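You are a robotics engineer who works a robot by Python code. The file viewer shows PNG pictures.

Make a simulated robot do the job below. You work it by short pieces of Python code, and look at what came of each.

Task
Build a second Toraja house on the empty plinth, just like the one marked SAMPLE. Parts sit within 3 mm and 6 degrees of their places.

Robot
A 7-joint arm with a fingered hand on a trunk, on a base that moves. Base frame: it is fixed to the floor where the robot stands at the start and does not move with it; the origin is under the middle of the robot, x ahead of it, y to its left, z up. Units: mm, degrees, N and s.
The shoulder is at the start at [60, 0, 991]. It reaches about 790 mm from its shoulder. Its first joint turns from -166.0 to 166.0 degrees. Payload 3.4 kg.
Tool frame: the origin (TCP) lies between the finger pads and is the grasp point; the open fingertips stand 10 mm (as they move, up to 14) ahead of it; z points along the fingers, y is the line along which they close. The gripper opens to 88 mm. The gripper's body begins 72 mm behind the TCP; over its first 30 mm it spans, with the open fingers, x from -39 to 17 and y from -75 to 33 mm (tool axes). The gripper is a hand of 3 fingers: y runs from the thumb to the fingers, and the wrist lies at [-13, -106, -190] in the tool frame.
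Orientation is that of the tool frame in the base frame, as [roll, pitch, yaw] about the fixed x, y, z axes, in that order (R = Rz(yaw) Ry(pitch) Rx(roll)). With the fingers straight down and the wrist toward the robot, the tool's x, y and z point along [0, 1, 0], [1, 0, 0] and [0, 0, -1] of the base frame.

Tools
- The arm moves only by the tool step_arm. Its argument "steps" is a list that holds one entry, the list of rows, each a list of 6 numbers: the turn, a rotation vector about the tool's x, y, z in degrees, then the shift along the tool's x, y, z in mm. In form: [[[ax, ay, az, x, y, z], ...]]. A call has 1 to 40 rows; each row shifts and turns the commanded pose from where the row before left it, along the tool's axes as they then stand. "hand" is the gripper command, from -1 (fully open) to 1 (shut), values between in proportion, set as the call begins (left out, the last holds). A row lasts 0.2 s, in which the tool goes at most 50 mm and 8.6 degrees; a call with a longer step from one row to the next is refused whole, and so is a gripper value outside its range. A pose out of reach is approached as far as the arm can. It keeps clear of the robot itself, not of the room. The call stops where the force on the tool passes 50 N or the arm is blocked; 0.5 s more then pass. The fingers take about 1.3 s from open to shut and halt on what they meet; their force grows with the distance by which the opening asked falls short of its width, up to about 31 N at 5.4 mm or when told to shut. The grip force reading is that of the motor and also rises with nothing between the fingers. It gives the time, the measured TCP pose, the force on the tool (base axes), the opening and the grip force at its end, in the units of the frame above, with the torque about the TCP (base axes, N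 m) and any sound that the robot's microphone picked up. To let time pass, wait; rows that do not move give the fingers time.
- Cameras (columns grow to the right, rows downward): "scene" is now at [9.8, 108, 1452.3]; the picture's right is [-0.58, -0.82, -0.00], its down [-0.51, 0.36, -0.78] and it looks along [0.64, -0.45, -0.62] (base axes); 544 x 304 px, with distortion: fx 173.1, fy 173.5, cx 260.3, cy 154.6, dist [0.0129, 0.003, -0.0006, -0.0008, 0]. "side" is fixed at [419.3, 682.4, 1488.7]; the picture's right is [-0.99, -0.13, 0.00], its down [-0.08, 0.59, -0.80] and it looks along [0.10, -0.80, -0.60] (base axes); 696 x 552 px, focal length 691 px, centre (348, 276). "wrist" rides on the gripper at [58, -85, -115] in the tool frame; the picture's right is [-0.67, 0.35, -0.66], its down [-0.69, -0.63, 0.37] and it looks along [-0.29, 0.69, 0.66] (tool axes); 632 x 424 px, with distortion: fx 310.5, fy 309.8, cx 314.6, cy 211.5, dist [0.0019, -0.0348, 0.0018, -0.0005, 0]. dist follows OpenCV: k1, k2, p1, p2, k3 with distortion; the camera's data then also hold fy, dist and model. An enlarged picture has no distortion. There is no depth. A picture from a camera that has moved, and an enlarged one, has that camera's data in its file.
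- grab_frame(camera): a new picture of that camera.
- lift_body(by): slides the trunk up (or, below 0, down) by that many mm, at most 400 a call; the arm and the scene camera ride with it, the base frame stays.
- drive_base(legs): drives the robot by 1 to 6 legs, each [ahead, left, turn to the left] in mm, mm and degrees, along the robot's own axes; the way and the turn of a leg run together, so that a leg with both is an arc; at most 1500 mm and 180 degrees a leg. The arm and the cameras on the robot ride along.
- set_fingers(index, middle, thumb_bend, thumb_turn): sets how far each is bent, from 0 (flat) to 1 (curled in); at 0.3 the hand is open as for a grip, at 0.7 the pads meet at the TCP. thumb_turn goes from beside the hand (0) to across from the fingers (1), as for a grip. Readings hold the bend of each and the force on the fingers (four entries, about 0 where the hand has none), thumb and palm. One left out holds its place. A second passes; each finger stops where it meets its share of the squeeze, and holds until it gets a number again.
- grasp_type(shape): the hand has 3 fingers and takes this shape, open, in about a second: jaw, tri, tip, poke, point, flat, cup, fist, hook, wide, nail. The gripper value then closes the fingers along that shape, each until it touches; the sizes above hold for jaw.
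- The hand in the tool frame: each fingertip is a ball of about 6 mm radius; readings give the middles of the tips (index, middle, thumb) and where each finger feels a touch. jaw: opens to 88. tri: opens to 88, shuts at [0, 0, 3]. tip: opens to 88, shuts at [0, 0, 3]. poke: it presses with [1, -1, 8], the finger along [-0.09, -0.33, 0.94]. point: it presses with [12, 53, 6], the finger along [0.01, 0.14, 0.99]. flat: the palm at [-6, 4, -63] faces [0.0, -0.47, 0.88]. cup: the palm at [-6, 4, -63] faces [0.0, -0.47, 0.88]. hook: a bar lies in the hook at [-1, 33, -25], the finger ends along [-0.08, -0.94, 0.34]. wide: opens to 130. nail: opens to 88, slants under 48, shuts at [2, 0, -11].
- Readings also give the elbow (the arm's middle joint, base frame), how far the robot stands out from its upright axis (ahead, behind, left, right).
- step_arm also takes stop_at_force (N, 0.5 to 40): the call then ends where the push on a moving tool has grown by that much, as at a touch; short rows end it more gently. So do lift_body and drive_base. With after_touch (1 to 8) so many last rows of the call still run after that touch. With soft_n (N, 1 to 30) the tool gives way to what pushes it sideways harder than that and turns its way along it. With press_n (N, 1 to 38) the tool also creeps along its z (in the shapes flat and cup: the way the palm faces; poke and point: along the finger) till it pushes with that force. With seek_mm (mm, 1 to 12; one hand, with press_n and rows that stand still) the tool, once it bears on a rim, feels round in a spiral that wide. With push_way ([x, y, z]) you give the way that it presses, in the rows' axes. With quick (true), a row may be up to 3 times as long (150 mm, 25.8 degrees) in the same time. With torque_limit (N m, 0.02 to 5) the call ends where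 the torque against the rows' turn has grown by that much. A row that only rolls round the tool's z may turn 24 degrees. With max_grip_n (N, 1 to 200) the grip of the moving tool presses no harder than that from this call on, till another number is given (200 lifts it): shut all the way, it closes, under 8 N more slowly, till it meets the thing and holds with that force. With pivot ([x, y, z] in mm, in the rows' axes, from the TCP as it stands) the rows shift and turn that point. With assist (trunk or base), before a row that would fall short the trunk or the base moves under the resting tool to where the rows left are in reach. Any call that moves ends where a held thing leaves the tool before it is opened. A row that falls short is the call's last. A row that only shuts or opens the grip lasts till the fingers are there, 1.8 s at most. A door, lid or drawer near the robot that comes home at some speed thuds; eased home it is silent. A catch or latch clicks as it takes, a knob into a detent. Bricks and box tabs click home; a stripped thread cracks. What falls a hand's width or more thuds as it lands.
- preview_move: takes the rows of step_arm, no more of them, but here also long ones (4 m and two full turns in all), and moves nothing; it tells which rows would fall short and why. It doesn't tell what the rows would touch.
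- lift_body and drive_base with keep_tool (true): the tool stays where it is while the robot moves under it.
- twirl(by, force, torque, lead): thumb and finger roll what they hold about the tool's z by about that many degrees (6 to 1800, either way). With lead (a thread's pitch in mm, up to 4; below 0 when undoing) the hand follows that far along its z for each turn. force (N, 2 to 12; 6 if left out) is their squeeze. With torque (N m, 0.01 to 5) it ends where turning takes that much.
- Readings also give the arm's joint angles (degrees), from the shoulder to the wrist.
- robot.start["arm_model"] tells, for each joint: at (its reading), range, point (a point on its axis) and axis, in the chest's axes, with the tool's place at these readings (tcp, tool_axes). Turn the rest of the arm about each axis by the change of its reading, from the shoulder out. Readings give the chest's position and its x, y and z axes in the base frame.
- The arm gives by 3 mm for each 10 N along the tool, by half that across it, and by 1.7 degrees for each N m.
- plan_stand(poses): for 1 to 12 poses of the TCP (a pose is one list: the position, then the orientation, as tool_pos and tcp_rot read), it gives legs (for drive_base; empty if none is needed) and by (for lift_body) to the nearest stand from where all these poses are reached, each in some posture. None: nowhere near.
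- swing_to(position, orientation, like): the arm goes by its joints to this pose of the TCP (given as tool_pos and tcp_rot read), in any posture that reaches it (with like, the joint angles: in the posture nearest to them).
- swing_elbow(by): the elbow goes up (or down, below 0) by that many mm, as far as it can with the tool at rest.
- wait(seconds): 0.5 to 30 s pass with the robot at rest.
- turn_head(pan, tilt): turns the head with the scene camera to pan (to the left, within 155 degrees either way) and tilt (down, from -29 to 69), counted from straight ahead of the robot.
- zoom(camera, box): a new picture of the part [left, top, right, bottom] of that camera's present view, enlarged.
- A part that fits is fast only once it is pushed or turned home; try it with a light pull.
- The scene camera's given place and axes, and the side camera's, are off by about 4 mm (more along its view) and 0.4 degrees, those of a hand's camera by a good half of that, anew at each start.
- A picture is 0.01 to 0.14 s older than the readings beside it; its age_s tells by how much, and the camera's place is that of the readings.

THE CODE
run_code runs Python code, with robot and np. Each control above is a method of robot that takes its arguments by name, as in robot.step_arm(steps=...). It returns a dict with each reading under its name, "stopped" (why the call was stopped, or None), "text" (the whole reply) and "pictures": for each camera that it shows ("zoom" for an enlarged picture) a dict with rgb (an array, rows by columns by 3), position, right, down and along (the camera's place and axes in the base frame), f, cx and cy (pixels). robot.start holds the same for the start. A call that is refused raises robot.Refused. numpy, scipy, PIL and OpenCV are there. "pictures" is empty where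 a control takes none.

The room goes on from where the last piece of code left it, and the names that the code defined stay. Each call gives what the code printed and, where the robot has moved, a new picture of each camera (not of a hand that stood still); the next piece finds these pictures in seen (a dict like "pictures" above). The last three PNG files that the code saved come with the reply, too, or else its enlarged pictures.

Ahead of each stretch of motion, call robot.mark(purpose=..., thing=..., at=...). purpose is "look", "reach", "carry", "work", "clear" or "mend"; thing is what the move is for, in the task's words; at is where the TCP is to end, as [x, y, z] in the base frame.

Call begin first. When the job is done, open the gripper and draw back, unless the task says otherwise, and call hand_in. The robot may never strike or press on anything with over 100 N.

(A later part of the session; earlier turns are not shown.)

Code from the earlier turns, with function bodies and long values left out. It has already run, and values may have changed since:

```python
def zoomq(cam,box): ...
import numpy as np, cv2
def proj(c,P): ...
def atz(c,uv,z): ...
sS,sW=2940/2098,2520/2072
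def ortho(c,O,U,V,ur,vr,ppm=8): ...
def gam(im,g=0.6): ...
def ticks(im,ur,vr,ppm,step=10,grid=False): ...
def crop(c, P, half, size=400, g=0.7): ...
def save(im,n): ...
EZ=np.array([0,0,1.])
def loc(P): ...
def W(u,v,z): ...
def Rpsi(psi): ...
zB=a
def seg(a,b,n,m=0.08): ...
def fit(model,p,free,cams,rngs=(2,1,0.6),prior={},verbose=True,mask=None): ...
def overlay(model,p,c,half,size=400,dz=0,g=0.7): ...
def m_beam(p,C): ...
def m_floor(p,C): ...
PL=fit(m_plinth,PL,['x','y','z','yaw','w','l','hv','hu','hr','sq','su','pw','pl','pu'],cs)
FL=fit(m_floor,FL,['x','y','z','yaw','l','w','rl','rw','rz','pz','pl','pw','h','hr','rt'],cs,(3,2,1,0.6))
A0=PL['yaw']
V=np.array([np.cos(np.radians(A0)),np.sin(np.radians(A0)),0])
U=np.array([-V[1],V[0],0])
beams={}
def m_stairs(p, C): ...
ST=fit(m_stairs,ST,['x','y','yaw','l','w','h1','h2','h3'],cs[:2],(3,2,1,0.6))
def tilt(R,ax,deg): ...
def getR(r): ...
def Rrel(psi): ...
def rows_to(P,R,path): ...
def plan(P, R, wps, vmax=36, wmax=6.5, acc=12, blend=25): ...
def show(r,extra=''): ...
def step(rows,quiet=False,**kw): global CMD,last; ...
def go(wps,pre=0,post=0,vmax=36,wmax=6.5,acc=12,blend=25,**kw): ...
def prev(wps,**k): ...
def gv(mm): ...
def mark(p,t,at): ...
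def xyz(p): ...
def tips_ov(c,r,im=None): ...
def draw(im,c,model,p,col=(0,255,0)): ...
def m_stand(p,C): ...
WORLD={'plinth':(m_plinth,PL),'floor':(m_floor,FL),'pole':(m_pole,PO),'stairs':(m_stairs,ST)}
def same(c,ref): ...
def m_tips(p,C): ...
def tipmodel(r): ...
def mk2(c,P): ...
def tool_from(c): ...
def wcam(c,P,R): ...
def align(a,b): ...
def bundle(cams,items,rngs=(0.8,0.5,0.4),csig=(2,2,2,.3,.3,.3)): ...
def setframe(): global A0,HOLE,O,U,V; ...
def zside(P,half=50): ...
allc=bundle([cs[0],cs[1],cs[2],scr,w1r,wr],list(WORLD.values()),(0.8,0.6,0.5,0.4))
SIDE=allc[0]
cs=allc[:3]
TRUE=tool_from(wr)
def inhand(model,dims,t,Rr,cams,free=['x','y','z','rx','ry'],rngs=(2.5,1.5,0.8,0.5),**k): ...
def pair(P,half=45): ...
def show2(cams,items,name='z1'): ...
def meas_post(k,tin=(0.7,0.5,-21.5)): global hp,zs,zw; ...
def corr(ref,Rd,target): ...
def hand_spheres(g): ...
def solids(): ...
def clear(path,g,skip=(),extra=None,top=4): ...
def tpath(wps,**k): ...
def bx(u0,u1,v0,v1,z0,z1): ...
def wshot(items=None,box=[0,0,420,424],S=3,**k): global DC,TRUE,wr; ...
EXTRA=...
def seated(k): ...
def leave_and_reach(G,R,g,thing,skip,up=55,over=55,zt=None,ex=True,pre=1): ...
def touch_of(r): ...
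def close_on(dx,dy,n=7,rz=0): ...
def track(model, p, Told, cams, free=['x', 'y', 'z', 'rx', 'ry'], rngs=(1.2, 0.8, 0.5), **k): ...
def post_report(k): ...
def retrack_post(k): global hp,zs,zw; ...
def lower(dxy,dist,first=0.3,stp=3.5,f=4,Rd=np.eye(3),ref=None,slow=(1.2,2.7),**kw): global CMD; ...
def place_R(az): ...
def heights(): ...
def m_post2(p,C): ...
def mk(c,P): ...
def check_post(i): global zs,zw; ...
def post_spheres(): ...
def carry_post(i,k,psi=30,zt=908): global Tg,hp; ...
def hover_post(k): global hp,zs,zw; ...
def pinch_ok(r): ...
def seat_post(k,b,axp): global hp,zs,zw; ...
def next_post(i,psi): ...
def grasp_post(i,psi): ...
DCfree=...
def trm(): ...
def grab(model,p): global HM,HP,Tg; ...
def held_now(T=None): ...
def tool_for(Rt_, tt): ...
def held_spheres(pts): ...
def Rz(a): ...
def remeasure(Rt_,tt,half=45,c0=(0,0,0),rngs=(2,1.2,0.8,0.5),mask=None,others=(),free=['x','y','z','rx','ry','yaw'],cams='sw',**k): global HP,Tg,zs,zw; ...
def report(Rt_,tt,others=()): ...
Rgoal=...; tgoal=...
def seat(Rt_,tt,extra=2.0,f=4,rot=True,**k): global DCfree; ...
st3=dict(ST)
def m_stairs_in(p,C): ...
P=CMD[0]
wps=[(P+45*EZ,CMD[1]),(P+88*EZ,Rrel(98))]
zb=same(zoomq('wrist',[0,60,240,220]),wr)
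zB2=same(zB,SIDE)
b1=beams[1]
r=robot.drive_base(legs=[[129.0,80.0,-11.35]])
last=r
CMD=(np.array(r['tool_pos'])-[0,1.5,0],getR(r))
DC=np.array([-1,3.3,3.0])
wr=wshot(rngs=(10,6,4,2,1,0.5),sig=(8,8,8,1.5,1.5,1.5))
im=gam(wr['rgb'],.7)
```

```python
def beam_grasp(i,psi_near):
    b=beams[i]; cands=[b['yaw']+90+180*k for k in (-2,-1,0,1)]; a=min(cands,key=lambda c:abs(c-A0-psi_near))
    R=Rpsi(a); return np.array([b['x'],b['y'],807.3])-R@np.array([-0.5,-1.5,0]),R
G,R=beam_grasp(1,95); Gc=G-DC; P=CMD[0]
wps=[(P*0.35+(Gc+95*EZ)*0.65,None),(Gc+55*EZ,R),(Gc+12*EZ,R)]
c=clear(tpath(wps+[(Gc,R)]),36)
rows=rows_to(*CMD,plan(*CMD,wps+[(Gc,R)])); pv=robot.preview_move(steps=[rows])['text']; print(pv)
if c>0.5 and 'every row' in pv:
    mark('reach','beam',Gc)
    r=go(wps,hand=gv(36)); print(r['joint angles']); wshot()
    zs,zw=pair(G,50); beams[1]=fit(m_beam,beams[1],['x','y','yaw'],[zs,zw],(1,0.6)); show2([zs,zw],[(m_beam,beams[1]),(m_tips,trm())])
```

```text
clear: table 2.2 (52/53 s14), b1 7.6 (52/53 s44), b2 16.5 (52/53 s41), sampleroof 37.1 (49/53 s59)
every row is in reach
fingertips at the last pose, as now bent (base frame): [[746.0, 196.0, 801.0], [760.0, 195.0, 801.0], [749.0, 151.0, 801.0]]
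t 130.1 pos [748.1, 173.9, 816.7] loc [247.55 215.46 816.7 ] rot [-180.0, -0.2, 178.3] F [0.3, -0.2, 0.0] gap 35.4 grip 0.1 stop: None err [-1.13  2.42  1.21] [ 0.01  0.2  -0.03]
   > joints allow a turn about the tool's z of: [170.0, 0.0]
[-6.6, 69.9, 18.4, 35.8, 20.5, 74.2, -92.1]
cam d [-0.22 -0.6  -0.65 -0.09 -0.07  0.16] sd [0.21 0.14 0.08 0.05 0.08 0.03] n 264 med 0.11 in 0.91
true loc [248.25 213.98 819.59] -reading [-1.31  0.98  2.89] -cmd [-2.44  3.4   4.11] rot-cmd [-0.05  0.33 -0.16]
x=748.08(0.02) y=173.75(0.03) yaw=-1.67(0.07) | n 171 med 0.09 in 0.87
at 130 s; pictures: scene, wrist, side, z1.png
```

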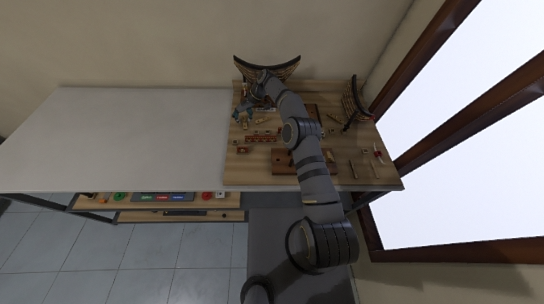

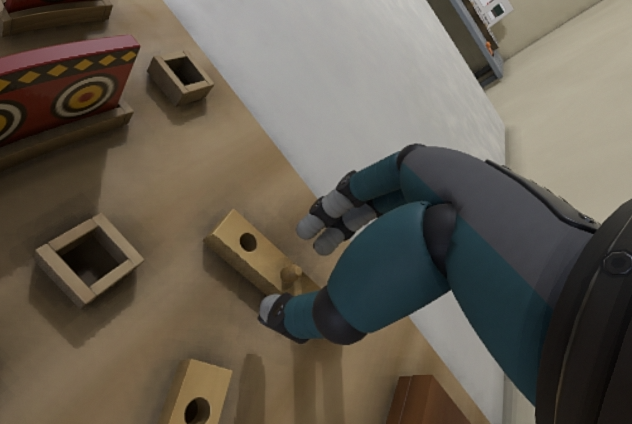

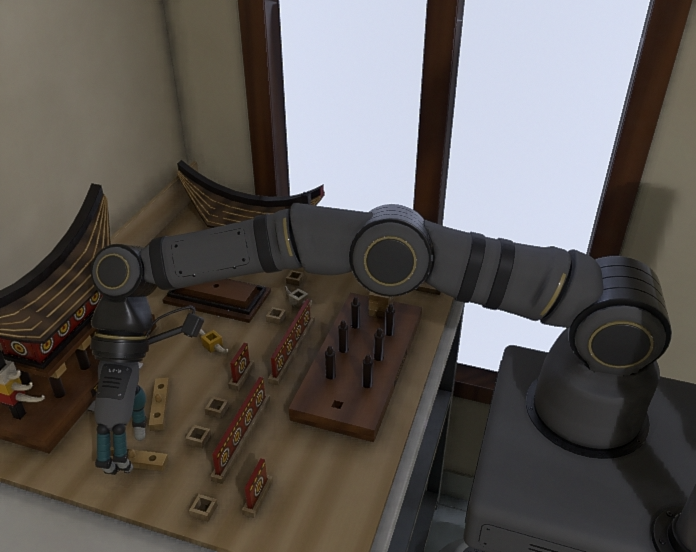

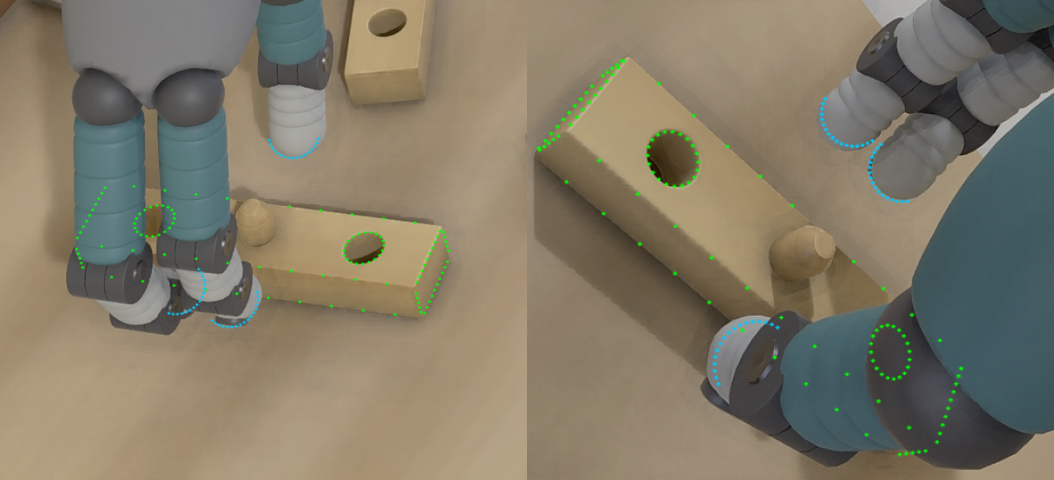

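```python
BEAM=dict(l=83.5,w=17.8,h=11.3,hv=25.88,hr=4.55)
def beam_goal(k,Rp):
    a=np.degrees(np.arctan2(Rp[1,0],Rp[0,0])); return W((k-1)*PL['hu'],0,863.05+11.3)
def pick_beam(i,psi):
    global r
    G,R=beam_grasp(i,psi)
    r=go([(G-DC,R)],vmax=10,acc=6)
    r=close_on(0,0,7); tc=touch_of(r)
    if not(tc and tc[2] is not None and (tc[0] is not None or tc[1] is not None)): return False
    WORLD.pop('b%d'%i); wshot(verbose=False)
    b=fit(m_beam,beams[i],['x','y','yaw'],list(pair(G,50)),(2,1,0.6)); b.update(BEAM); grab(m_beam,b); return True
def carry_beam(k,psi,via=None):
    global Rgoal,tgoal,r
    Rp,tp=held_now(); tgoal=W((k-1)*PL['hu'],0,863.05+11.3)
    # of the two ways round, the one that gives the hand this yaw
    Rgoal=min([Rz(A0),Rz(A0+180)],key=lambda Rg_:np.linalg.norm(tool_for(Rg_,tgoal)[1]-Rrel(psi)))
    Pn,Rn=tool_for(Rgoal,tgoal+EZ*16); P=CMD[0]; zt=Pn[2]+14
    wps=[(P+22*EZ,CMD[1]),(np.r_[(P*.9+Pn*.1)[:2],zt-25],None),(np.r_[(P*.6+Pn*.4)[:2],zt],None),(np.r_[Pn[:2],zt],Rn),(Pn,Rn)]
    sp=held_spheres([(x,y,-5.6,5.7) for x in (-36,-24,-12,12,24,36) for y in (-3.3,3.3)])
    c=clear(tpath(wps,blend=18),18,skip=('table',),extra=sp)
    if c<2.5: print('NOT RUN'); return False
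    mark('carry','beam',Pn-16*EZ); r=go(wps,blend=18,max_grip_n=10)
    remeasure(Rgoal,tgoal,half=50,c0=(0,0,-10),others=[WORLD['P%d'%(2*k)],WORLD['P%d'%(2*k+1)]]); return True
if pick_beam(1,95): carry_beam(0,90)
```

```text
t 131.2 pos [751.1, 174.9, 803.0] loc [249.11 218.21 803.  ] rot [-180.0, -0.2, 178.0] F [-0.5, 1.0, 0.2] gap 35.4 grip 0.1 stop: None err [ 1.04  3.03 -0.19] [ 0.01  0.2  -0.33]
   > joints allow a turn about the tool's z of: [170.0, 0.0]
t 132.8 pos [751.1, 174.7, 803.1] loc [248.92 218.25 803.1 ] rot [-180.0, -0.2, 178.0] F [-0.1, -0.7, 0.7] gap 12.6 grip 6.5 stop: None err [ 1.04  2.83 -0.09] [ 0.01  0.2  -0.33]
   > mean force: [0.02, 0.19, 0.2]
   > touch: [[5.4, 7.9, 3.5], [-9.7, 8.4, 2.9], [-0.4, -9.7, 3.3]]
   > joints allow a turn about the tool's z of: [170.0, 0.0]
[[6.6, 12.3, 4.2], [-10.0, 12.8, 2.4], [0.5, -14.6, 2.9]] [4.9, 1.7, 0.1, 0.0, 6.6, 0.0]
true loc [248.62 215.11 806.74] -reading [-3.13  0.32  3.64] -cmd [-2.09  3.15  3.55] rot-cmd [-0.42  0.7  -0.22]
x=748.52(0.02) y=173.57(0.05) yaw=0.71(0.09) | n 164 med 0.12 in 0.83
clear: P1 5.6 (53/54 s67), P0 6.2 (53/54 s73), P2 19.7 (42/54 s67), P4 21.1 (36/54 s66)
t 136.5 pos [480.0, -80.7, 887.7] loc [-54.46   2.17 887.7 ] rot [-179.9, -0.4, 166.5] F [-0.2, 0.2, -0.7] gap 12.8 grip 10.0 stop: None err [0.34 1.52 1.14] [-0.    0.41  0.14]
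   > touch: [[5.7, 7.4, 2.6], [-9.9, 8.7, 3.7], [0.3, -10.1, 3.3]]
   > joints allow a turn about the tool's z of: [90.0, -120.0]
true loc [-52.56   0.14 890.67] -reading [-1.63  2.26  2.97] -cmd [-1.28  3.77  4.12] rot-cmd [0.02 0.39 0.19]
x=0.04(0.03) y=-0.06(0.04) z=-0.14(0.05) rx=-1.13(0.34) ry=-0.32(0.10) yaw=0.51(0.07) | n 182 med 0.13 in 0.86
part-target: u 0.72 v 0.72 z 16.42 | rot about u -0.65 v -0.77 z 0.90 | fingers [7.0, 2.5, 0.1, 0.0, 9.4, 0.1]
at 136 s; pictures: scene, wrist, side, z1.png
```

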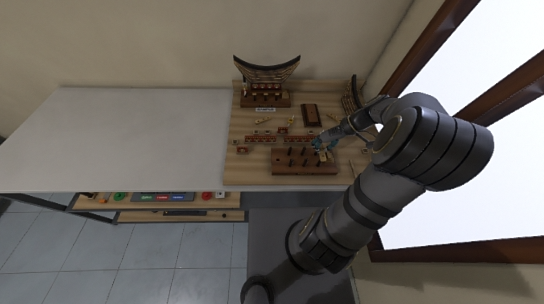

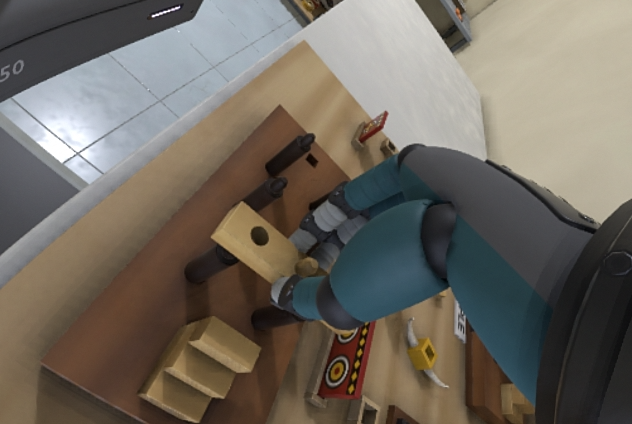

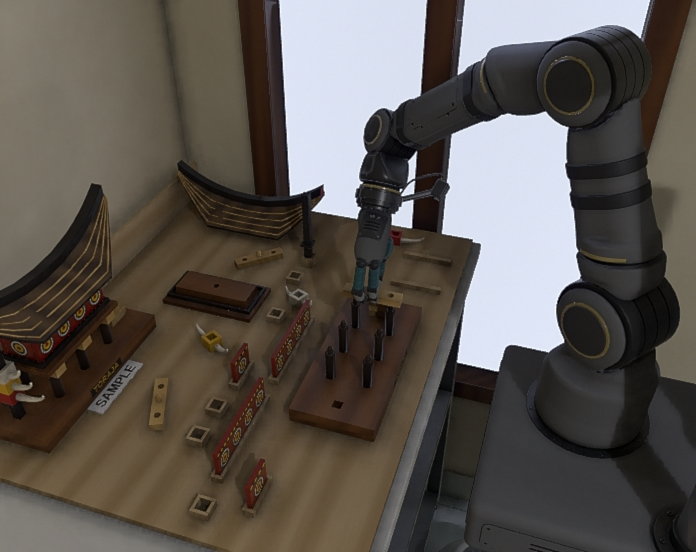

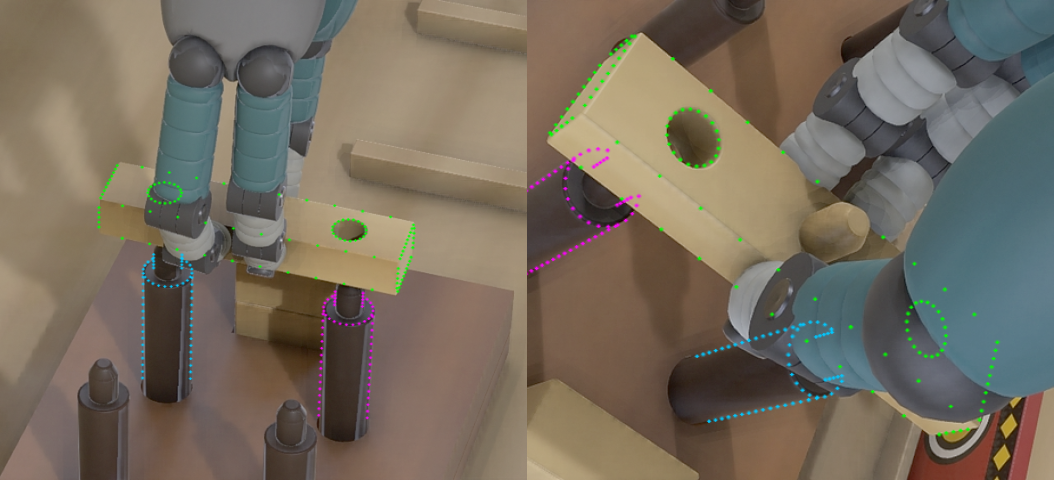

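```python
def seat_beam(k):
    global r
    r=seat(Rgoal,tgoal,extra=1.8,first=1.0,slow=(3,5.5,8),stp=3.5)
    Rp,tp=remeasure(Rgoal,tgoal,half=50,c0=(0,0,-10),others=[WORLD['P%d'%(2*k)],WORLD['P%d'%(2*k+1)]])
    ok=abs(tp[2]-tgoal[2])<0.7 and np.linalg.norm((tp-tgoal)[:2])<1.6 and Rp[2,2]>0.9995
    if ok:
        b=dict(BEAM); b.update(x=tp[0],y=tp[1],z=tgoal[2],yaw=np.degrees(np.arctan2(Rp[1,0],Rp[0,0]))); EXTRA['B%d'%k]=(m_beam,b)
    return ok
print(seat_beam(0))
```

```text
t 138.3 went down 15.6 of 18.222868992510872 F [-1.0, 0.0, 3.6] fingers [7.2, 2.6, 0.1, 0.0, 10.0, 0.1] stop:  []
true loc [-52.85  -0.23 874.03] -reading [-0.84  3.04  1.93] -cmd [-0.88  4.12  5.66] rot-cmd [0.12 0.08 0.21]
x=0.10(0.03) y=-0.12(0.03) z=0.53(0.04) rx=0.02(0.31) ry=0.58(0.09) yaw=0.13(0.07) | n 183 med 0.11 in 0.85
part-target: u 0.30 v 0.43 z 0.28 | rot about u 0.30 v 0.17 z 0.15 | fingers [7.2, 2.6, 0.1, 0.0, 10.0, 0.1]
True
at 138 s; pictures: scene, wrist, side, z1.png
```

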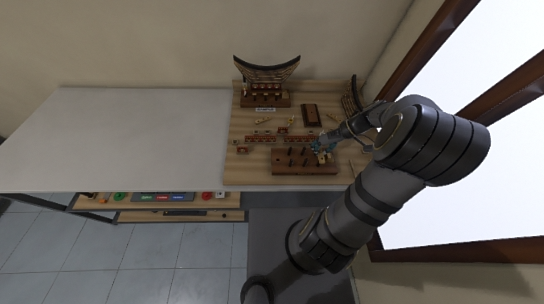

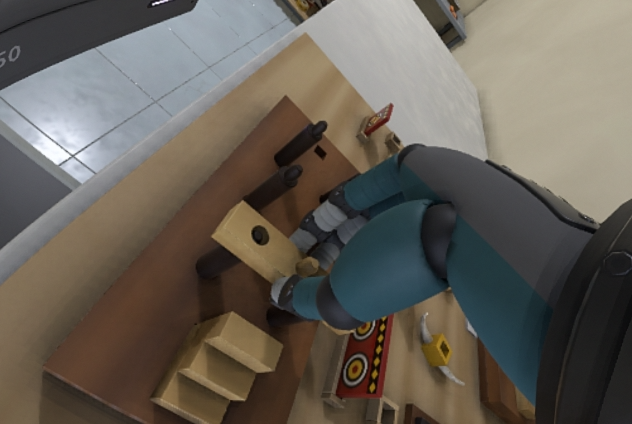

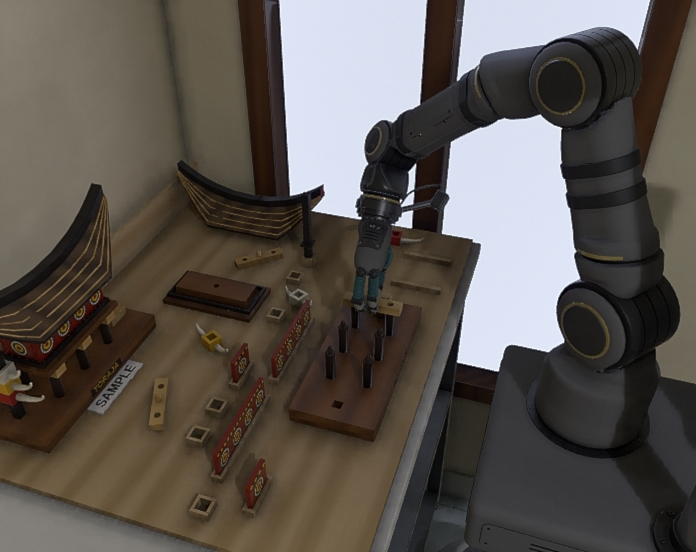

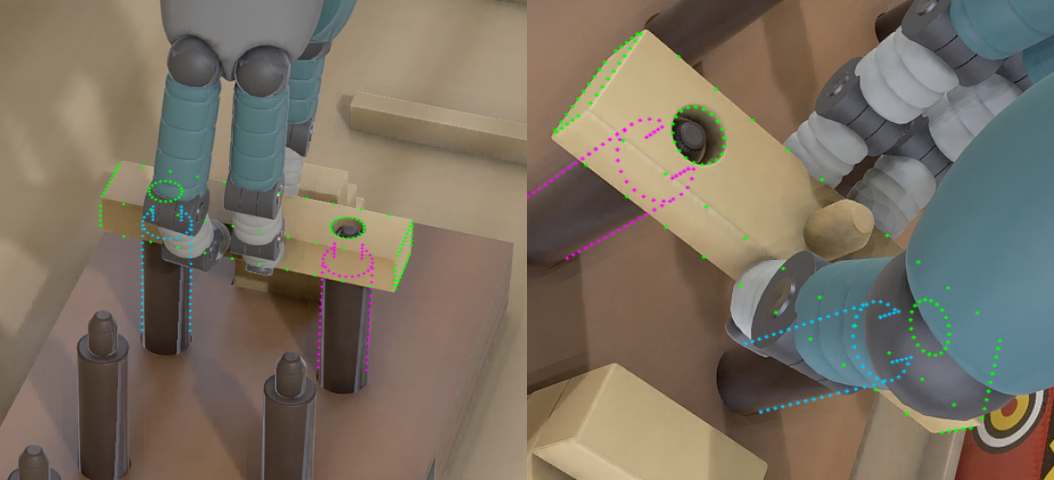

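```python
def reach(G,R,g,thing,skip=(),up=35,over=55,zt=None,g0=None,run=True,lim=1.0,turn_by=0.75):
    global DC
    DC=DCfree.copy(); P=CMD[0]; Gc=G-DC
    a=P+up*EZ; b=Gc+over*EZ; zt=max(a[2],b[2]) if zt is None else zt-DC[2]
    wps=[(P+up*0.6*EZ,CMD[1]),(a,None),(np.r_[(a*0.6+b*0.4)[:2],zt],None),(np.r_[(a*0.2+b*0.8)[:2],(zt+b[2])/2+(zt-b[2])*0.3],None),(b,R),(Gc,R)]
    c=clear(tpath(wps,blend=22),g,skip=skip)
    rows=[[0.]*6]+rows_to(*CMD,plan(*CMD,wps,blend=22,wmax=7.5,acc=10))
    pv=robot.preview_move(steps=[rows])['text'].split('\n')[0]; print(len(rows),pv)
    if not run or c<lim or 'every row' not in pv: print('NOT RUN'); return None
    mark('reach',thing,Gc)
    return step(rows,hand=gv(g))
def pick_beam(i,psi,zt=None):
    global r
    G,R=beam_grasp(i,psi); G[2]+=0.4
    r=reach(G,R,34,'beam',zt=zt)
    if not r: return False
    wshot(verbose=False); q=TRUE[1].T@(xyz(beams[i])-TRUE[0]); print('beam in tool',q)
    if abs(q[0])>3 or abs(q[1]+1.5)>3 or not -1.5<q[2]<2.2: return False
    r=close_on(0,0,7); tc=touch_of(r)
    if not(tc and tc[2] is not None and (tc[0] is not None or tc[1] is not None)): return False
    WORLD.pop('b%d'%i); wshot(verbose=False)
    b=fit(m_beam,beams[i],['x','y','yaw'],list(pair(G,50)),(2,1,0.6)); b.update(BEAM); grab(m_beam,b); return True
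if pick_beam(2,25): carry_beam(1,90)
```

```text
clear: table 2.6 (50/51 s14), b2 6.6 (50/51 s44), B0 7.3 (0/51 s44), stairs 12.1 (0/51 s44)
16 every row is in reach
t 143.1 pos [750.0, 82.2, 805.4] loc [157.98 235.21 805.4 ] rot [180.0, -0.2, 104.2] F [0.3, -0.1, 0.6] gap 33.9 grip 0.0 stop: None err [0.55 3.34 1.82] [0.19 0.05 0.13]
   > joints allow a turn about the tool's z of: [110.0, -70.0]
true loc [157.28 233.71 808.23] -reading [-1.6  -0.4   2.83] -cmd [-1.05  2.94  4.64] rot-cmd [0.02 0.06 0.02]
beam in tool [ 0.37 -1.52  1.12]
t 144.5 pos [749.9, 81.9, 805.2] loc [157.67 235.17 805.2 ] rot [180.0, -0.1, 104.2] F [0.2, 0.1, 0.0] gap 15.1 grip 7.2 stop: None err [0.45 3.04 1.62] [0.1  0.02 0.13]
   > mean force: [0.1, 0.1, 0.0]
   > touch: [[5.7, 8.6, 3.6], [-9.2, 9.2, 3.4], [0.3, -9.4, 2.3]]
   > joints allow a turn about the tool's z of: [110.0, -70.0]
[[4.9, 13.2, 2.8], [-9.4, 13.7, 2.7], [-0.1, -13.3, 2.1]] [4.3, 1.5, 0.0, 0.0, 5.8, 0.0]
true loc [157.27 233.84 807.26] -reading [-1.38 -0.13  2.06] -cmd [-0.93  2.91  3.68] rot-cmd [0.94 0.2  0.29]
x=747.90(0.03) y=81.87(0.03) yaw=-73.39(0.05) | n 189 med 0.14 in 0.81
clear: P3 5.5 (42/43 s68), P2 6.3 (42/43 s74), P4 19.3 (32/43 s66), B0 25.2 (42/43 s39)
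t 148.3 pos [489.4, -27.1, 888.4] loc [ -0.05   0.94 888.4 ] rot [-179.8, 0.1, 166.4] F [0.2, 0.2, 0.3] gap 15.2 grip 9.7 stop: None err [-0.4   2.18  1.57] [-0.22 -0.05  0.19]
   > touch: [[4.8, 9.3, 3.8], [-9.2, 8.4, 2.1], [0.1, -8.6, 1.7]]
   > joints allow a turn about the tool's z of: [70.0, -130.0]
true loc [  1.64  -0.29 892.13] -reading [-0.87  1.9   3.73] -cmd [-1.27  4.07  5.31] rot-cmd [-0.15 -0.05  0.21]
x=-0.13(0.02) y=0.10(0.04) z=-0.18(0.05) rx=-1.21(0.41) ry=-0.86(0.09) yaw=-1.85(0.09) | n 178 med 0.10 in 0.90
part-target: u 1.18 v -0.69 z 17.44 | rot about u -1.87 v -1.43 z -1.95 | fingers [5.8, 2.5, 0.0, 0.1, 8.4, 0.0]
at 148 s; pictures: scene, wrist, side, z1.png
```

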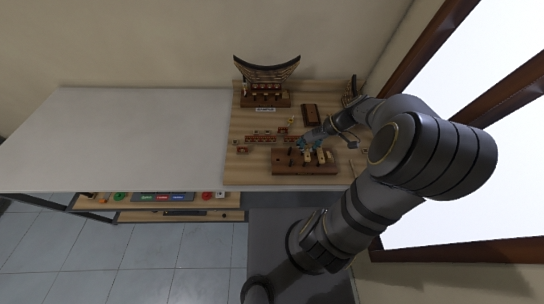

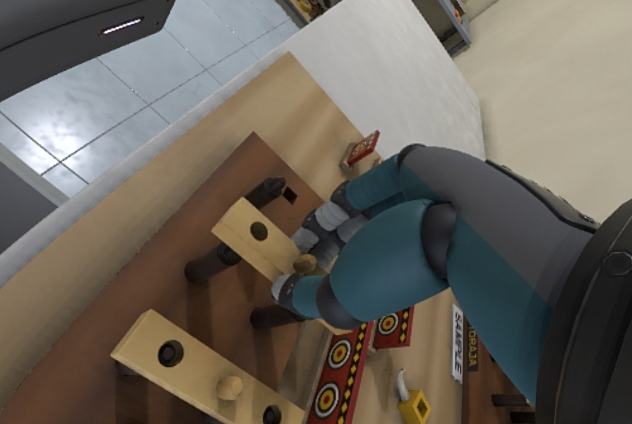

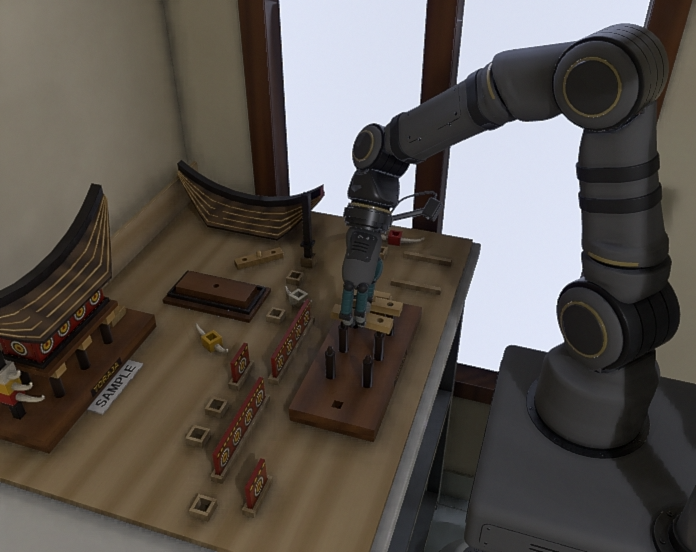

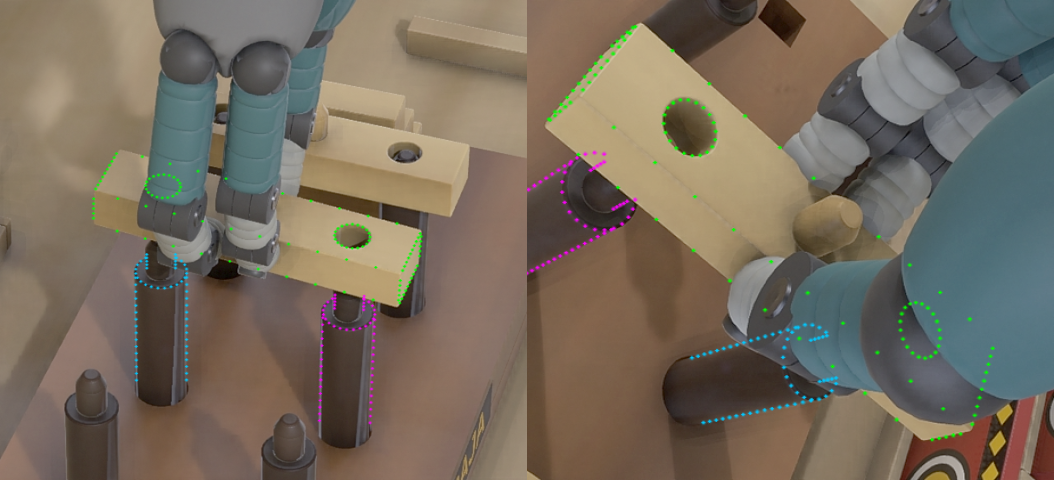

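```python
if seat_beam(1):
    if pick_beam(3,-46,zt=915): carry_beam(2,-90)
```

```text
t 150.8 went down 16.4 of 19.24208030848529 F [-1.0, 0.0, 1.8] fingers [6.2, 3.3, 0.0, 0.0, 9.4, 0.0] stop: stopped in row 8: the force on the tool changed by as much a []
true loc [  0.44   1.23 874.54] -reading [-0.82  1.73  2.54] -cmd [-0.46  3.88  4.11] rot-cmd [ 0.06  0.11 -0.11]
x=0.15(0.03) y=-0.41(0.04) z=0.63(0.04) rx=-0.17(0.30) ry=-0.14(0.09) yaw=0.53(0.08) | n 174 med 0.11 in 0.86
part-target: u -0.44 v 0.98 z 0.48 | rot about u 0.06 v -0.00 z 0.20 | fingers [6.2, 3.3, 0.0, 0.0, 9.4, 0.0]
clear: table 2.6 (54/55 s14), b3 6.5 (54/55 s44), B1 8.7 (0/55 s44), roof 14.5 (54/55 s19)
25 every row is in reach
t 157.5 pos [694.5, -264.8, 803.1] loc [-193.18  248.46  803.1 ] rot [179.9, 0.2, 32.6] F [-0.3, 0.1, 0.8] gap 34.0 grip 0.1 stop: None err [1.71 2.71 0.71] [-0.19  0.11  0.16]
   > joints allow a turn about the tool's z of: [50.0, -90.0]
true loc [-192.07  246.29  807.11] -reading [-1.92  1.51  4.01] -cmd [-0.21  4.22  4.71] rot-cmd [0.04 0.42 0.17]
beam in tool [-1.47 -1.95 -0.16]
t 159.0 pos [694.4, -264.8, 803.1] loc [-193.2   248.36  803.1 ] rot [179.9, 0.2, 32.6] F [0.7, -0.3, -0.5] gap 13.5 grip 7.3 stop: None err [1.61 2.71 0.71] [-0.19  0.11  0.16]
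   > mean force: [0.16, -0.1, 0.04]
   > touch: [[4.9, 8.1, 2.9], [-9.6, 5.6, 2.9], [-0.5, -10.8, 3.4]]
   > joints allow a turn about the tool's z of: [50.0, -90.0]
[[4.5, 12.5, 2.7], [-9.7, 10.6, 3.9], [0.4, -15.4, 2.4]] [2.9, 2.8, 0.1, 0.1, 5.7, 0.1]
true loc [-192.39  247.92  805.71] -reading [-0.28  0.88  2.61] -cmd [1.33 3.59 3.31] rot-cmd [-0.36  0.26  0.24]
x=690.33(0.02) y=-262.43(0.04) yaw=25.82(0.08) | n 159 med 0.08 in 0.86
clear: P5 5.8 (50/51 s67), P4 6.1 (50/51 s73), B1 9.1 (41/51 s65), roof 19.3 (0/51 s19)
t 162.7 pos [502.1, 21.3, 886.7] loc [ 49.9    3.95 886.7 ] rot [179.9, 0.0, -4.6] F [0.2, 1.1, 1.1] gap 12.0 grip 9.3 stop: None err [2.13 1.5  1.24] [-0.1   0.01  0.02]
   > touch: [[5.8, 7.0, 2.7], [-10.2, 6.5, 4.8], [-0.1, -11.1, 3.1]]
   > joints allow a turn about the tool's z of: [130.0, -20.0]
true loc [ 50.19   0.8  889.47] -reading [-3.04  0.91  2.77] -cmd [-0.91  2.4   4.01] rot-cmd [-0.22 -0.09  0.09]
x=1.35(0.03) y=-0.50(0.07) z=-0.88(0.07) rx=-0.22(0.29) ry=-1.90(0.12) yaw=1.25(0.12) | n 184 med 0.09 in 0.89
part-target: u -2.10 v -0.62 z 15.80 | rot about u -2.42 v -0.20 z 1.10 | fingers [4.8, 5.4, 0.0, 0.0, 10.0, 0.1]
at 163 s; pictures: scene, wrist, side, z1.png
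```

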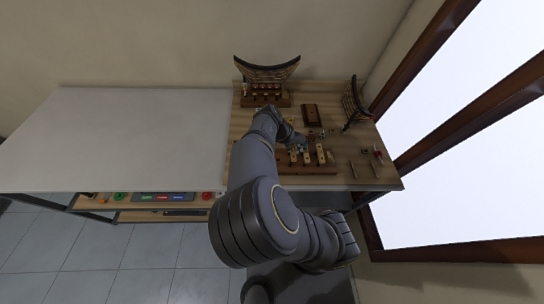

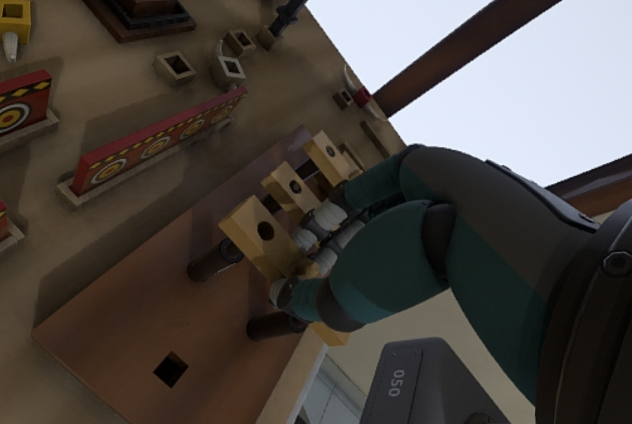

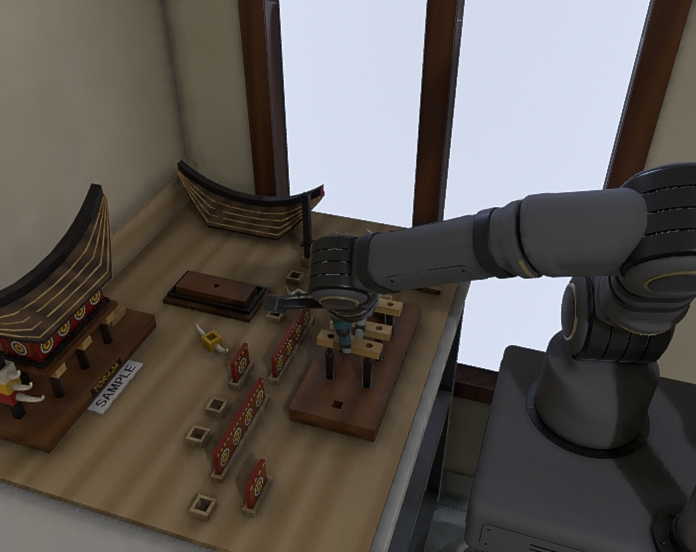

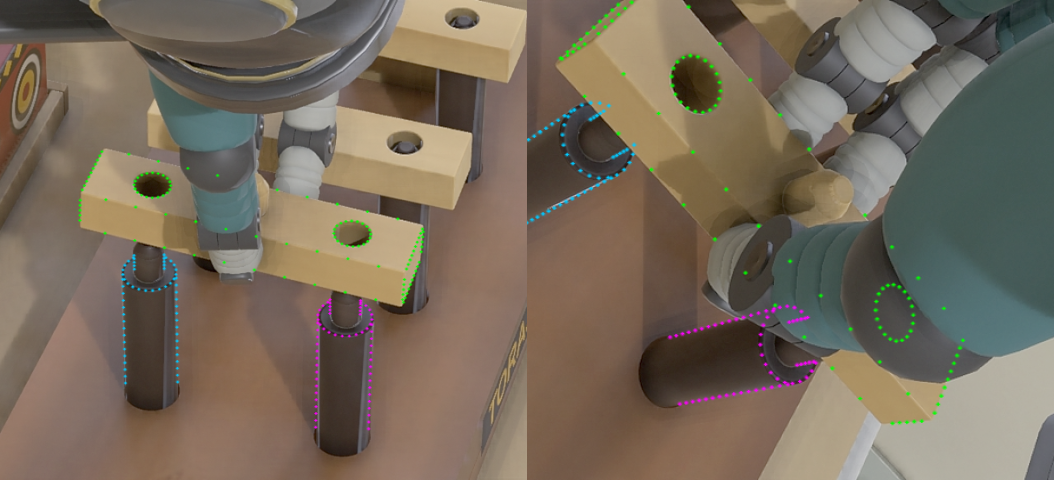

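```python
print(seat_beam(2), last['joint angles'])
```

```text
t 164.5 went down 16.4 of 17.600676121237303 F [0.4, 0.1, 3.8] fingers [4.7, 5.6, 0.0, 0.0, 10.1, 0.0] stop:  []
true loc [ 52.69   0.66 873.21] -reading [-2.09  0.39  2.91] -cmd [-1.49  2.95  5.42] rot-cmd [-0.05 -0.31  0.13]
x=0.22(0.02) y=0.07(0.06) z=0.57(0.06) rx=-0.94(0.30) ry=0.31(0.09) yaw=-1.15(0.10) | n 187 med 0.08 in 0.90
part-target: u 0.50 v -0.46 z 0.19 | rot about u 0.13 v -0.73 z -1.11 | fingers [4.7, 5.6, 0.0, 0.0, 10.1, 0.0]
True [-98.1, 37.0, -84.5, 125.0, 1.1, 58.0, 95.4]
at 164 s; pictures: scene, wrist, side, z1.png
```

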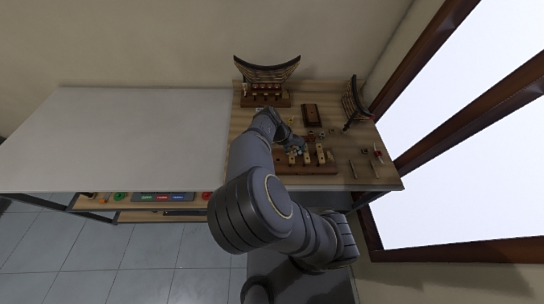

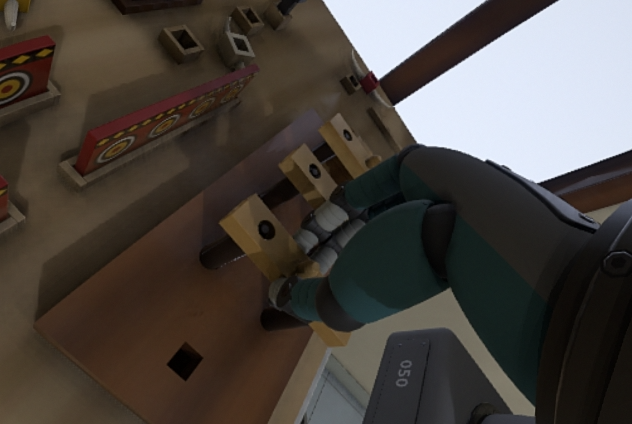

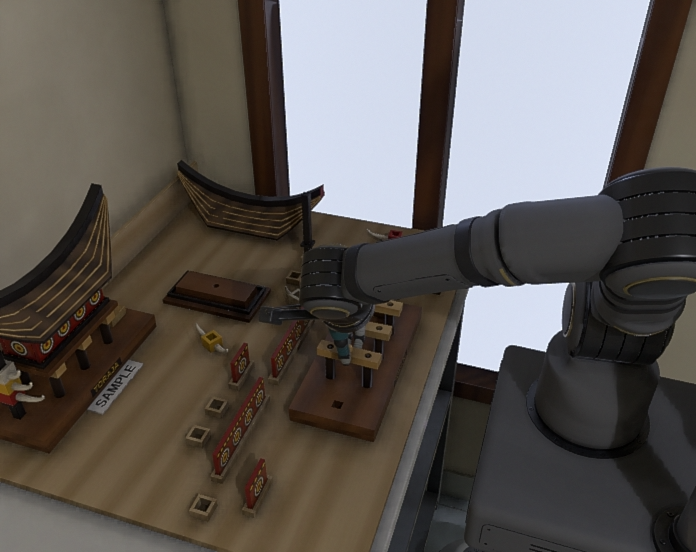

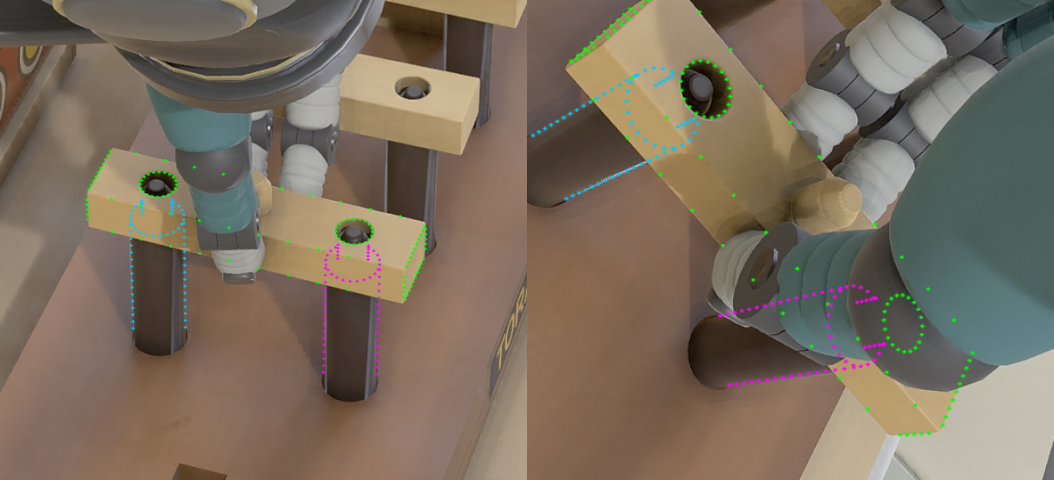

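```python
Rf=tilt(Rpsi(FL['yaw']-90),0,0)
# lean so that thumb and fingers stand level at this opening
def level(R,deg):
    for s in (1,-1):
        R2=tilt(R,0,s*deg)
        if (R2@np.array([0,-1,0]))[2]<0: return R2
Rf=level(Rf,1.7)
Gf=np.array([FL['x'],FL['y'],816.5])-Rf@np.array([-0.7,-1.0,2.7]); print(loc(Gf))
DC=DCfree.copy(); P=CMD[0]; pre=Gf-DC+EZ*95
wps=[(P+22*EZ,CMD[1]),(P+42*EZ,None),(pre+20*EZ-V*60,None),(pre,Rf)]
c=clear(tpath(wps,blend=22),32); clear([(Gf+z*EZ,Rf) for z in (0,20,50,95)],54,skip=('floor',))
rows=[[0.]*6]+rows_to(*CMD,plan(*CMD,wps,blend=22)); pv=robot.preview_move(steps=[rows])['text'].split('\n')[0]; print(pv)
if c>2 and 'every row' in pv:
    mark('reach','floor',Gf-DC)
    r=step(rows,hand=gv(34)); print(r['joint angles'])
    z0=r['tool_pos'][2]
    r=robot.lift_body(by=-75); last=r; show(r); print(r['joint angles'],r['chest position'])
    CMD=(CMD[0]-75*EZ,CMD[1])
    wshot(rngs=(6,4,2,1,0.5))
    zs,zw=pair(xyz(FL),70); show2([zs,zw],[(m_floor,FL),(m_tips,trm())])
```

```text
[-79.58 267.04 819.23]
clear: sampleroof -14.7 (42/43 s64), B2 4.5 (0/43 s44), B1 13.1 (0/43 s27), P4 19.8 (0/43 s14)
clear: sampleroof -22.5 (0/4 s64), table 13.9 (0/4 s44), sample 35.3 (0/4 s64), yellowhorn 42.5 (0/4 s39)
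every row is in reach
at 164 s; pictures: scene, wrist, side
```

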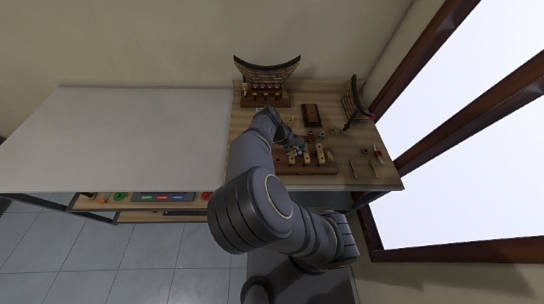

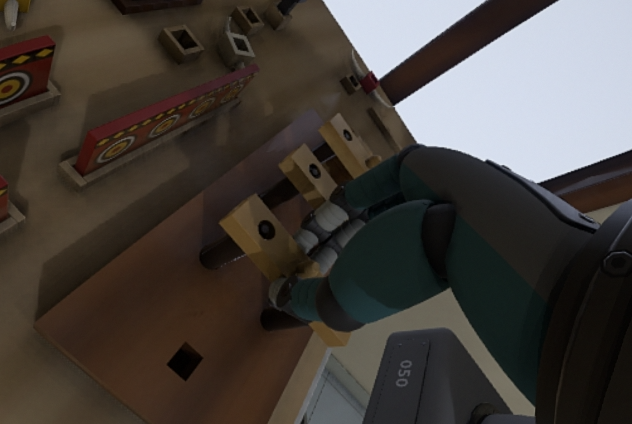

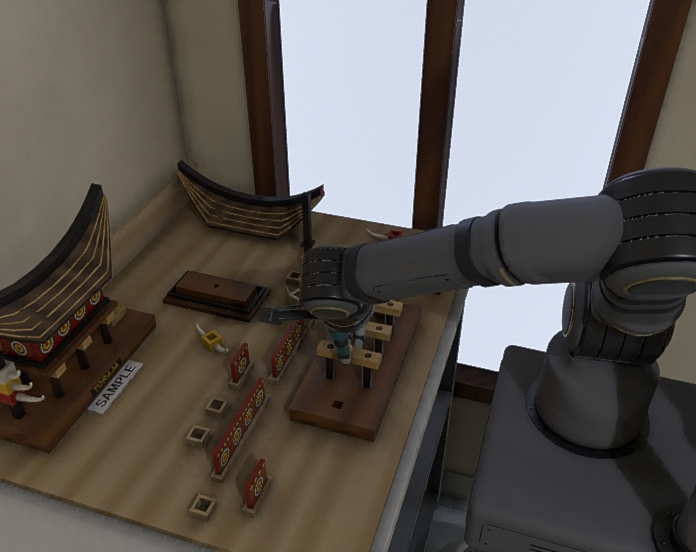

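```python
c0=W(-289.5,303,0)
im1=ticks(gam(ortho(cs[0],c0,-V,EZ,(-150,150),(790,915),4),.55),(-150,150),(790,915),4)
c1=W(143.98,378.28-7.5,0)
im2=ticks(gam(ortho(cs[1],c1,-U,EZ,(-150,150),(915,1040),4),.55),(-150,150),(915,1040),4)
save(np.vstack([im1,im2]),'z1')
save(cv2.resize(gam(crop(allc[4],W(-297,250,850),110,900,1)['rgb'],.6),None,fx=.7,fy=.7,interpolation=cv2.INTER_AREA),'z2')
```

```text
at 164 s; pictures: z1.png, z2.png
```

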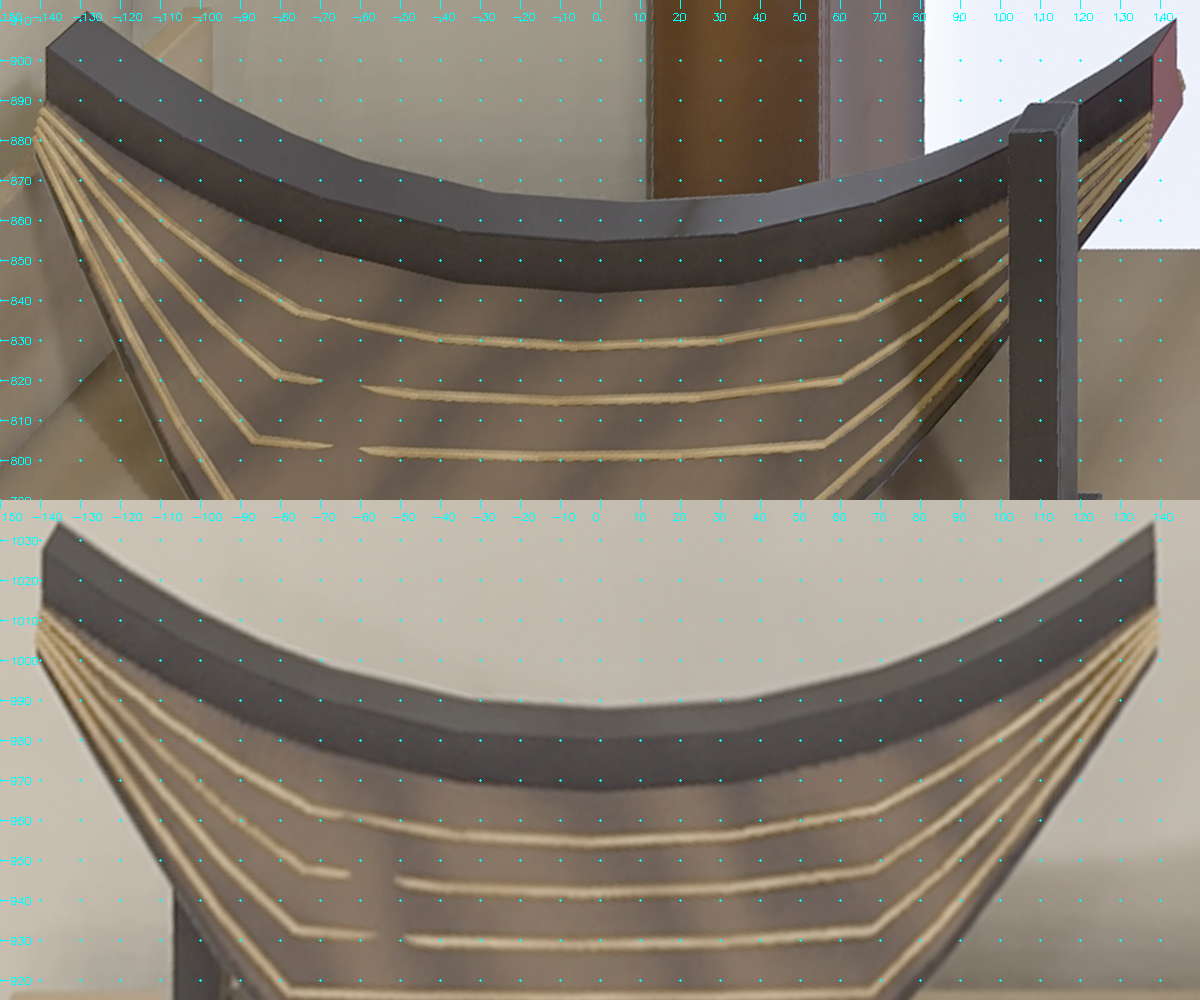

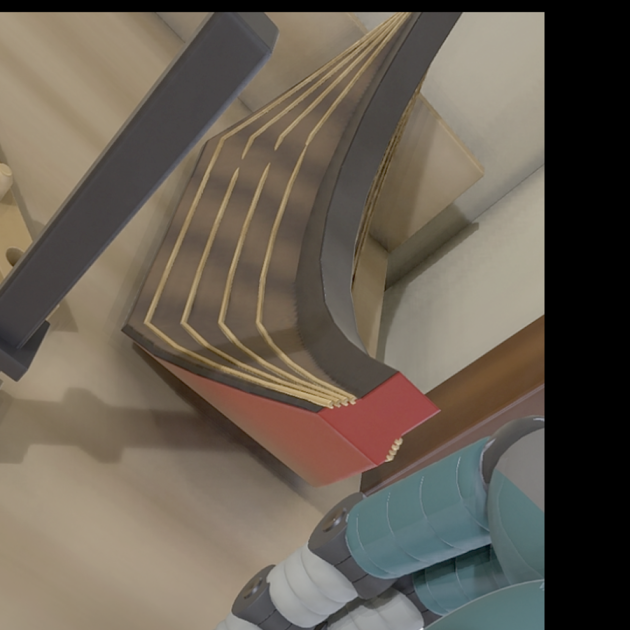

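```python
def m_roof(p,C):
    # origin: middle of the eave's lower edge level; x along the ridge
    l1,w1,l2,wr=p['l1']/2,p['w1']/2,p['l2']/2,p['wr']/2; E=[]; xs=np.linspace(-l2,l2,9); zt=p['zr']+p['sag']*(xs/l2)**2
    for s in (-1,1):
        vis=s*C[1]>wr
        for i in range(8):
            E.append(seg((xs[i],s*wr,zt[i]),(xs[i+1],s*wr,zt[i+1]),5,.12))
            if vis: E.append(seg((xs[i],s*wr,zt[i]-p['hr']),(xs[i+1],s*wr,zt[i+1]-p['hr']),4,.12))
        for e in (-1,1):
            if vis or e*C[0]>l2: E.append(seg((e*l2,s*wr,zt[0]),(e*l2,s*wr,zt[0]-p['hr']),4,.15))
        if s*C[1]>w1 or p.get('eaves'):
            E.append(seg((-l1,s*w1,0),(l1,s*w1,0),24))
            for e in (-1,1): E.append(seg((e*l1,s*w1,0),(e*l2,s*p['w2']/2,p['z2']),16))
    for e in (-1,1): E.append(seg((e*l2,-wr,zt[0]),(e*l2,wr,zt[0]),4,.15))
    S=[]
    if p.get('solid'):
        for x0 in np.arange(-l2,l2-1,l2/10):
            x1=x0+l2/10; xa=min(abs(x0),abs(x1)); xb=max(abs(x0),abs(x1)); f=np.clip((xa-l1)/(l2-l1),0,1)
            zb=f*p['z2']; w=w1+(p['w2']/2-w1)*f; top=p['zr']+p['sag']*(xb/l2)**2
            for k in range(5): S.append(('b',(x0,-(w+(wr-w)*k/5),zb),(x1,w+(wr-w)*k/5,zb+(top-p['hr']-zb)*(k+1)/5)))
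            S.append(('b',(x0,-wr,zb),(x1,wr,top)))
    return E,S
m=W(-297,303,803); RF=dict(x=m[0],y=m[1],z=803,yaw=A0-0.8,l1=139,w1=90,l2=277,wr=14.8,zr=52,sag=47.5,hr=12.5,w2=19,z2=73)
def mkr(c,P):
    if c is cs[0]: return abs(proj(c,P)[:,0]/sS-1313)>28
    if c is cs[2]: uv=proj(c,P)/sW; return uv[:,1]<880-(uv[:,0]-1660)*0.45
    return np.ones(len(P),bool)
RF=fit(m_roof,RF,['x','y','z','yaw','l1','w1','l2','wr','zr','sag','hr','w2','z2'],[cs[0],cs[1],cs[2],allc[4]],(3,2,1,0.6),mask=mkr); print(loc(xyz(RF)),RF['yaw']-A0)
SR=dict(RF); m=W(143.98,378.28,928.4); SR.update(x=m[0],y=m[1],z=RF['z']+125.5,yaw=A0+90)
SR=fit(m_roof,SR,['x','y','z','yaw'],[cs[0],cs[1]],(3,2,1,0.6)); print(loc(xyz(SR)))
save(np.hstack([overlay(m_roof,RF,cs[0],150,600,40),overlay(m_roof,SR,cs[1],150,600,40)]),'z1')
for k in ('sampleroof','roof','roofr'): EXTRA.pop(k,None)
EXTRA['sampleroof']=(m_roof,dict(SR,solid=True)); EXTRA['roof']=(m_roof,dict(RF,solid=True)); EXTRA['samplewalls']=bx(72,216,345,411,885,930)
c=clear(tpath(wps,blend=22),32); clear([(Gf+z*EZ,Rf) for z in (0,20,35,50,70,95)],54,skip=('floor',))
```

```text
x=728.90(0.06) y=-378.53(0.03) z=800.57(0.06) yaw=-11.84(0.01) l1=127.95(0.38) w1=93.16(0.11) l2=280.65(0.13) wr=15.97(0.04) zr=53.18(0.09) sag=46.69(0.12) hr=13.25(0.08) w2=18.48(0.33) z2=75.96(0.18) | n 602 med 0.18 in 0.67
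[-298.01  304.39  800.57] -0.595917173686038
x=886.51(0.10) y=40.82(0.10) z=926.84(0.08) yaw=78.93(0.04) | n 284 med 0.19 in 0.68
[144.02 377.17 926.84]
clear: B2 4.5 (0/43 s44), B1 13.1 (0/43 s27), sampleroof 18.6 (42/43 s64), P4 19.8 (0/43 s14)
clear: sampleroof -1.7 (1/6 s64), table 13.9 (0/6 s44), samplewalls 32.6 (0/6 s64), sample 35.3 (0/6 s64)
at 164 s; pictures: z1.png
```

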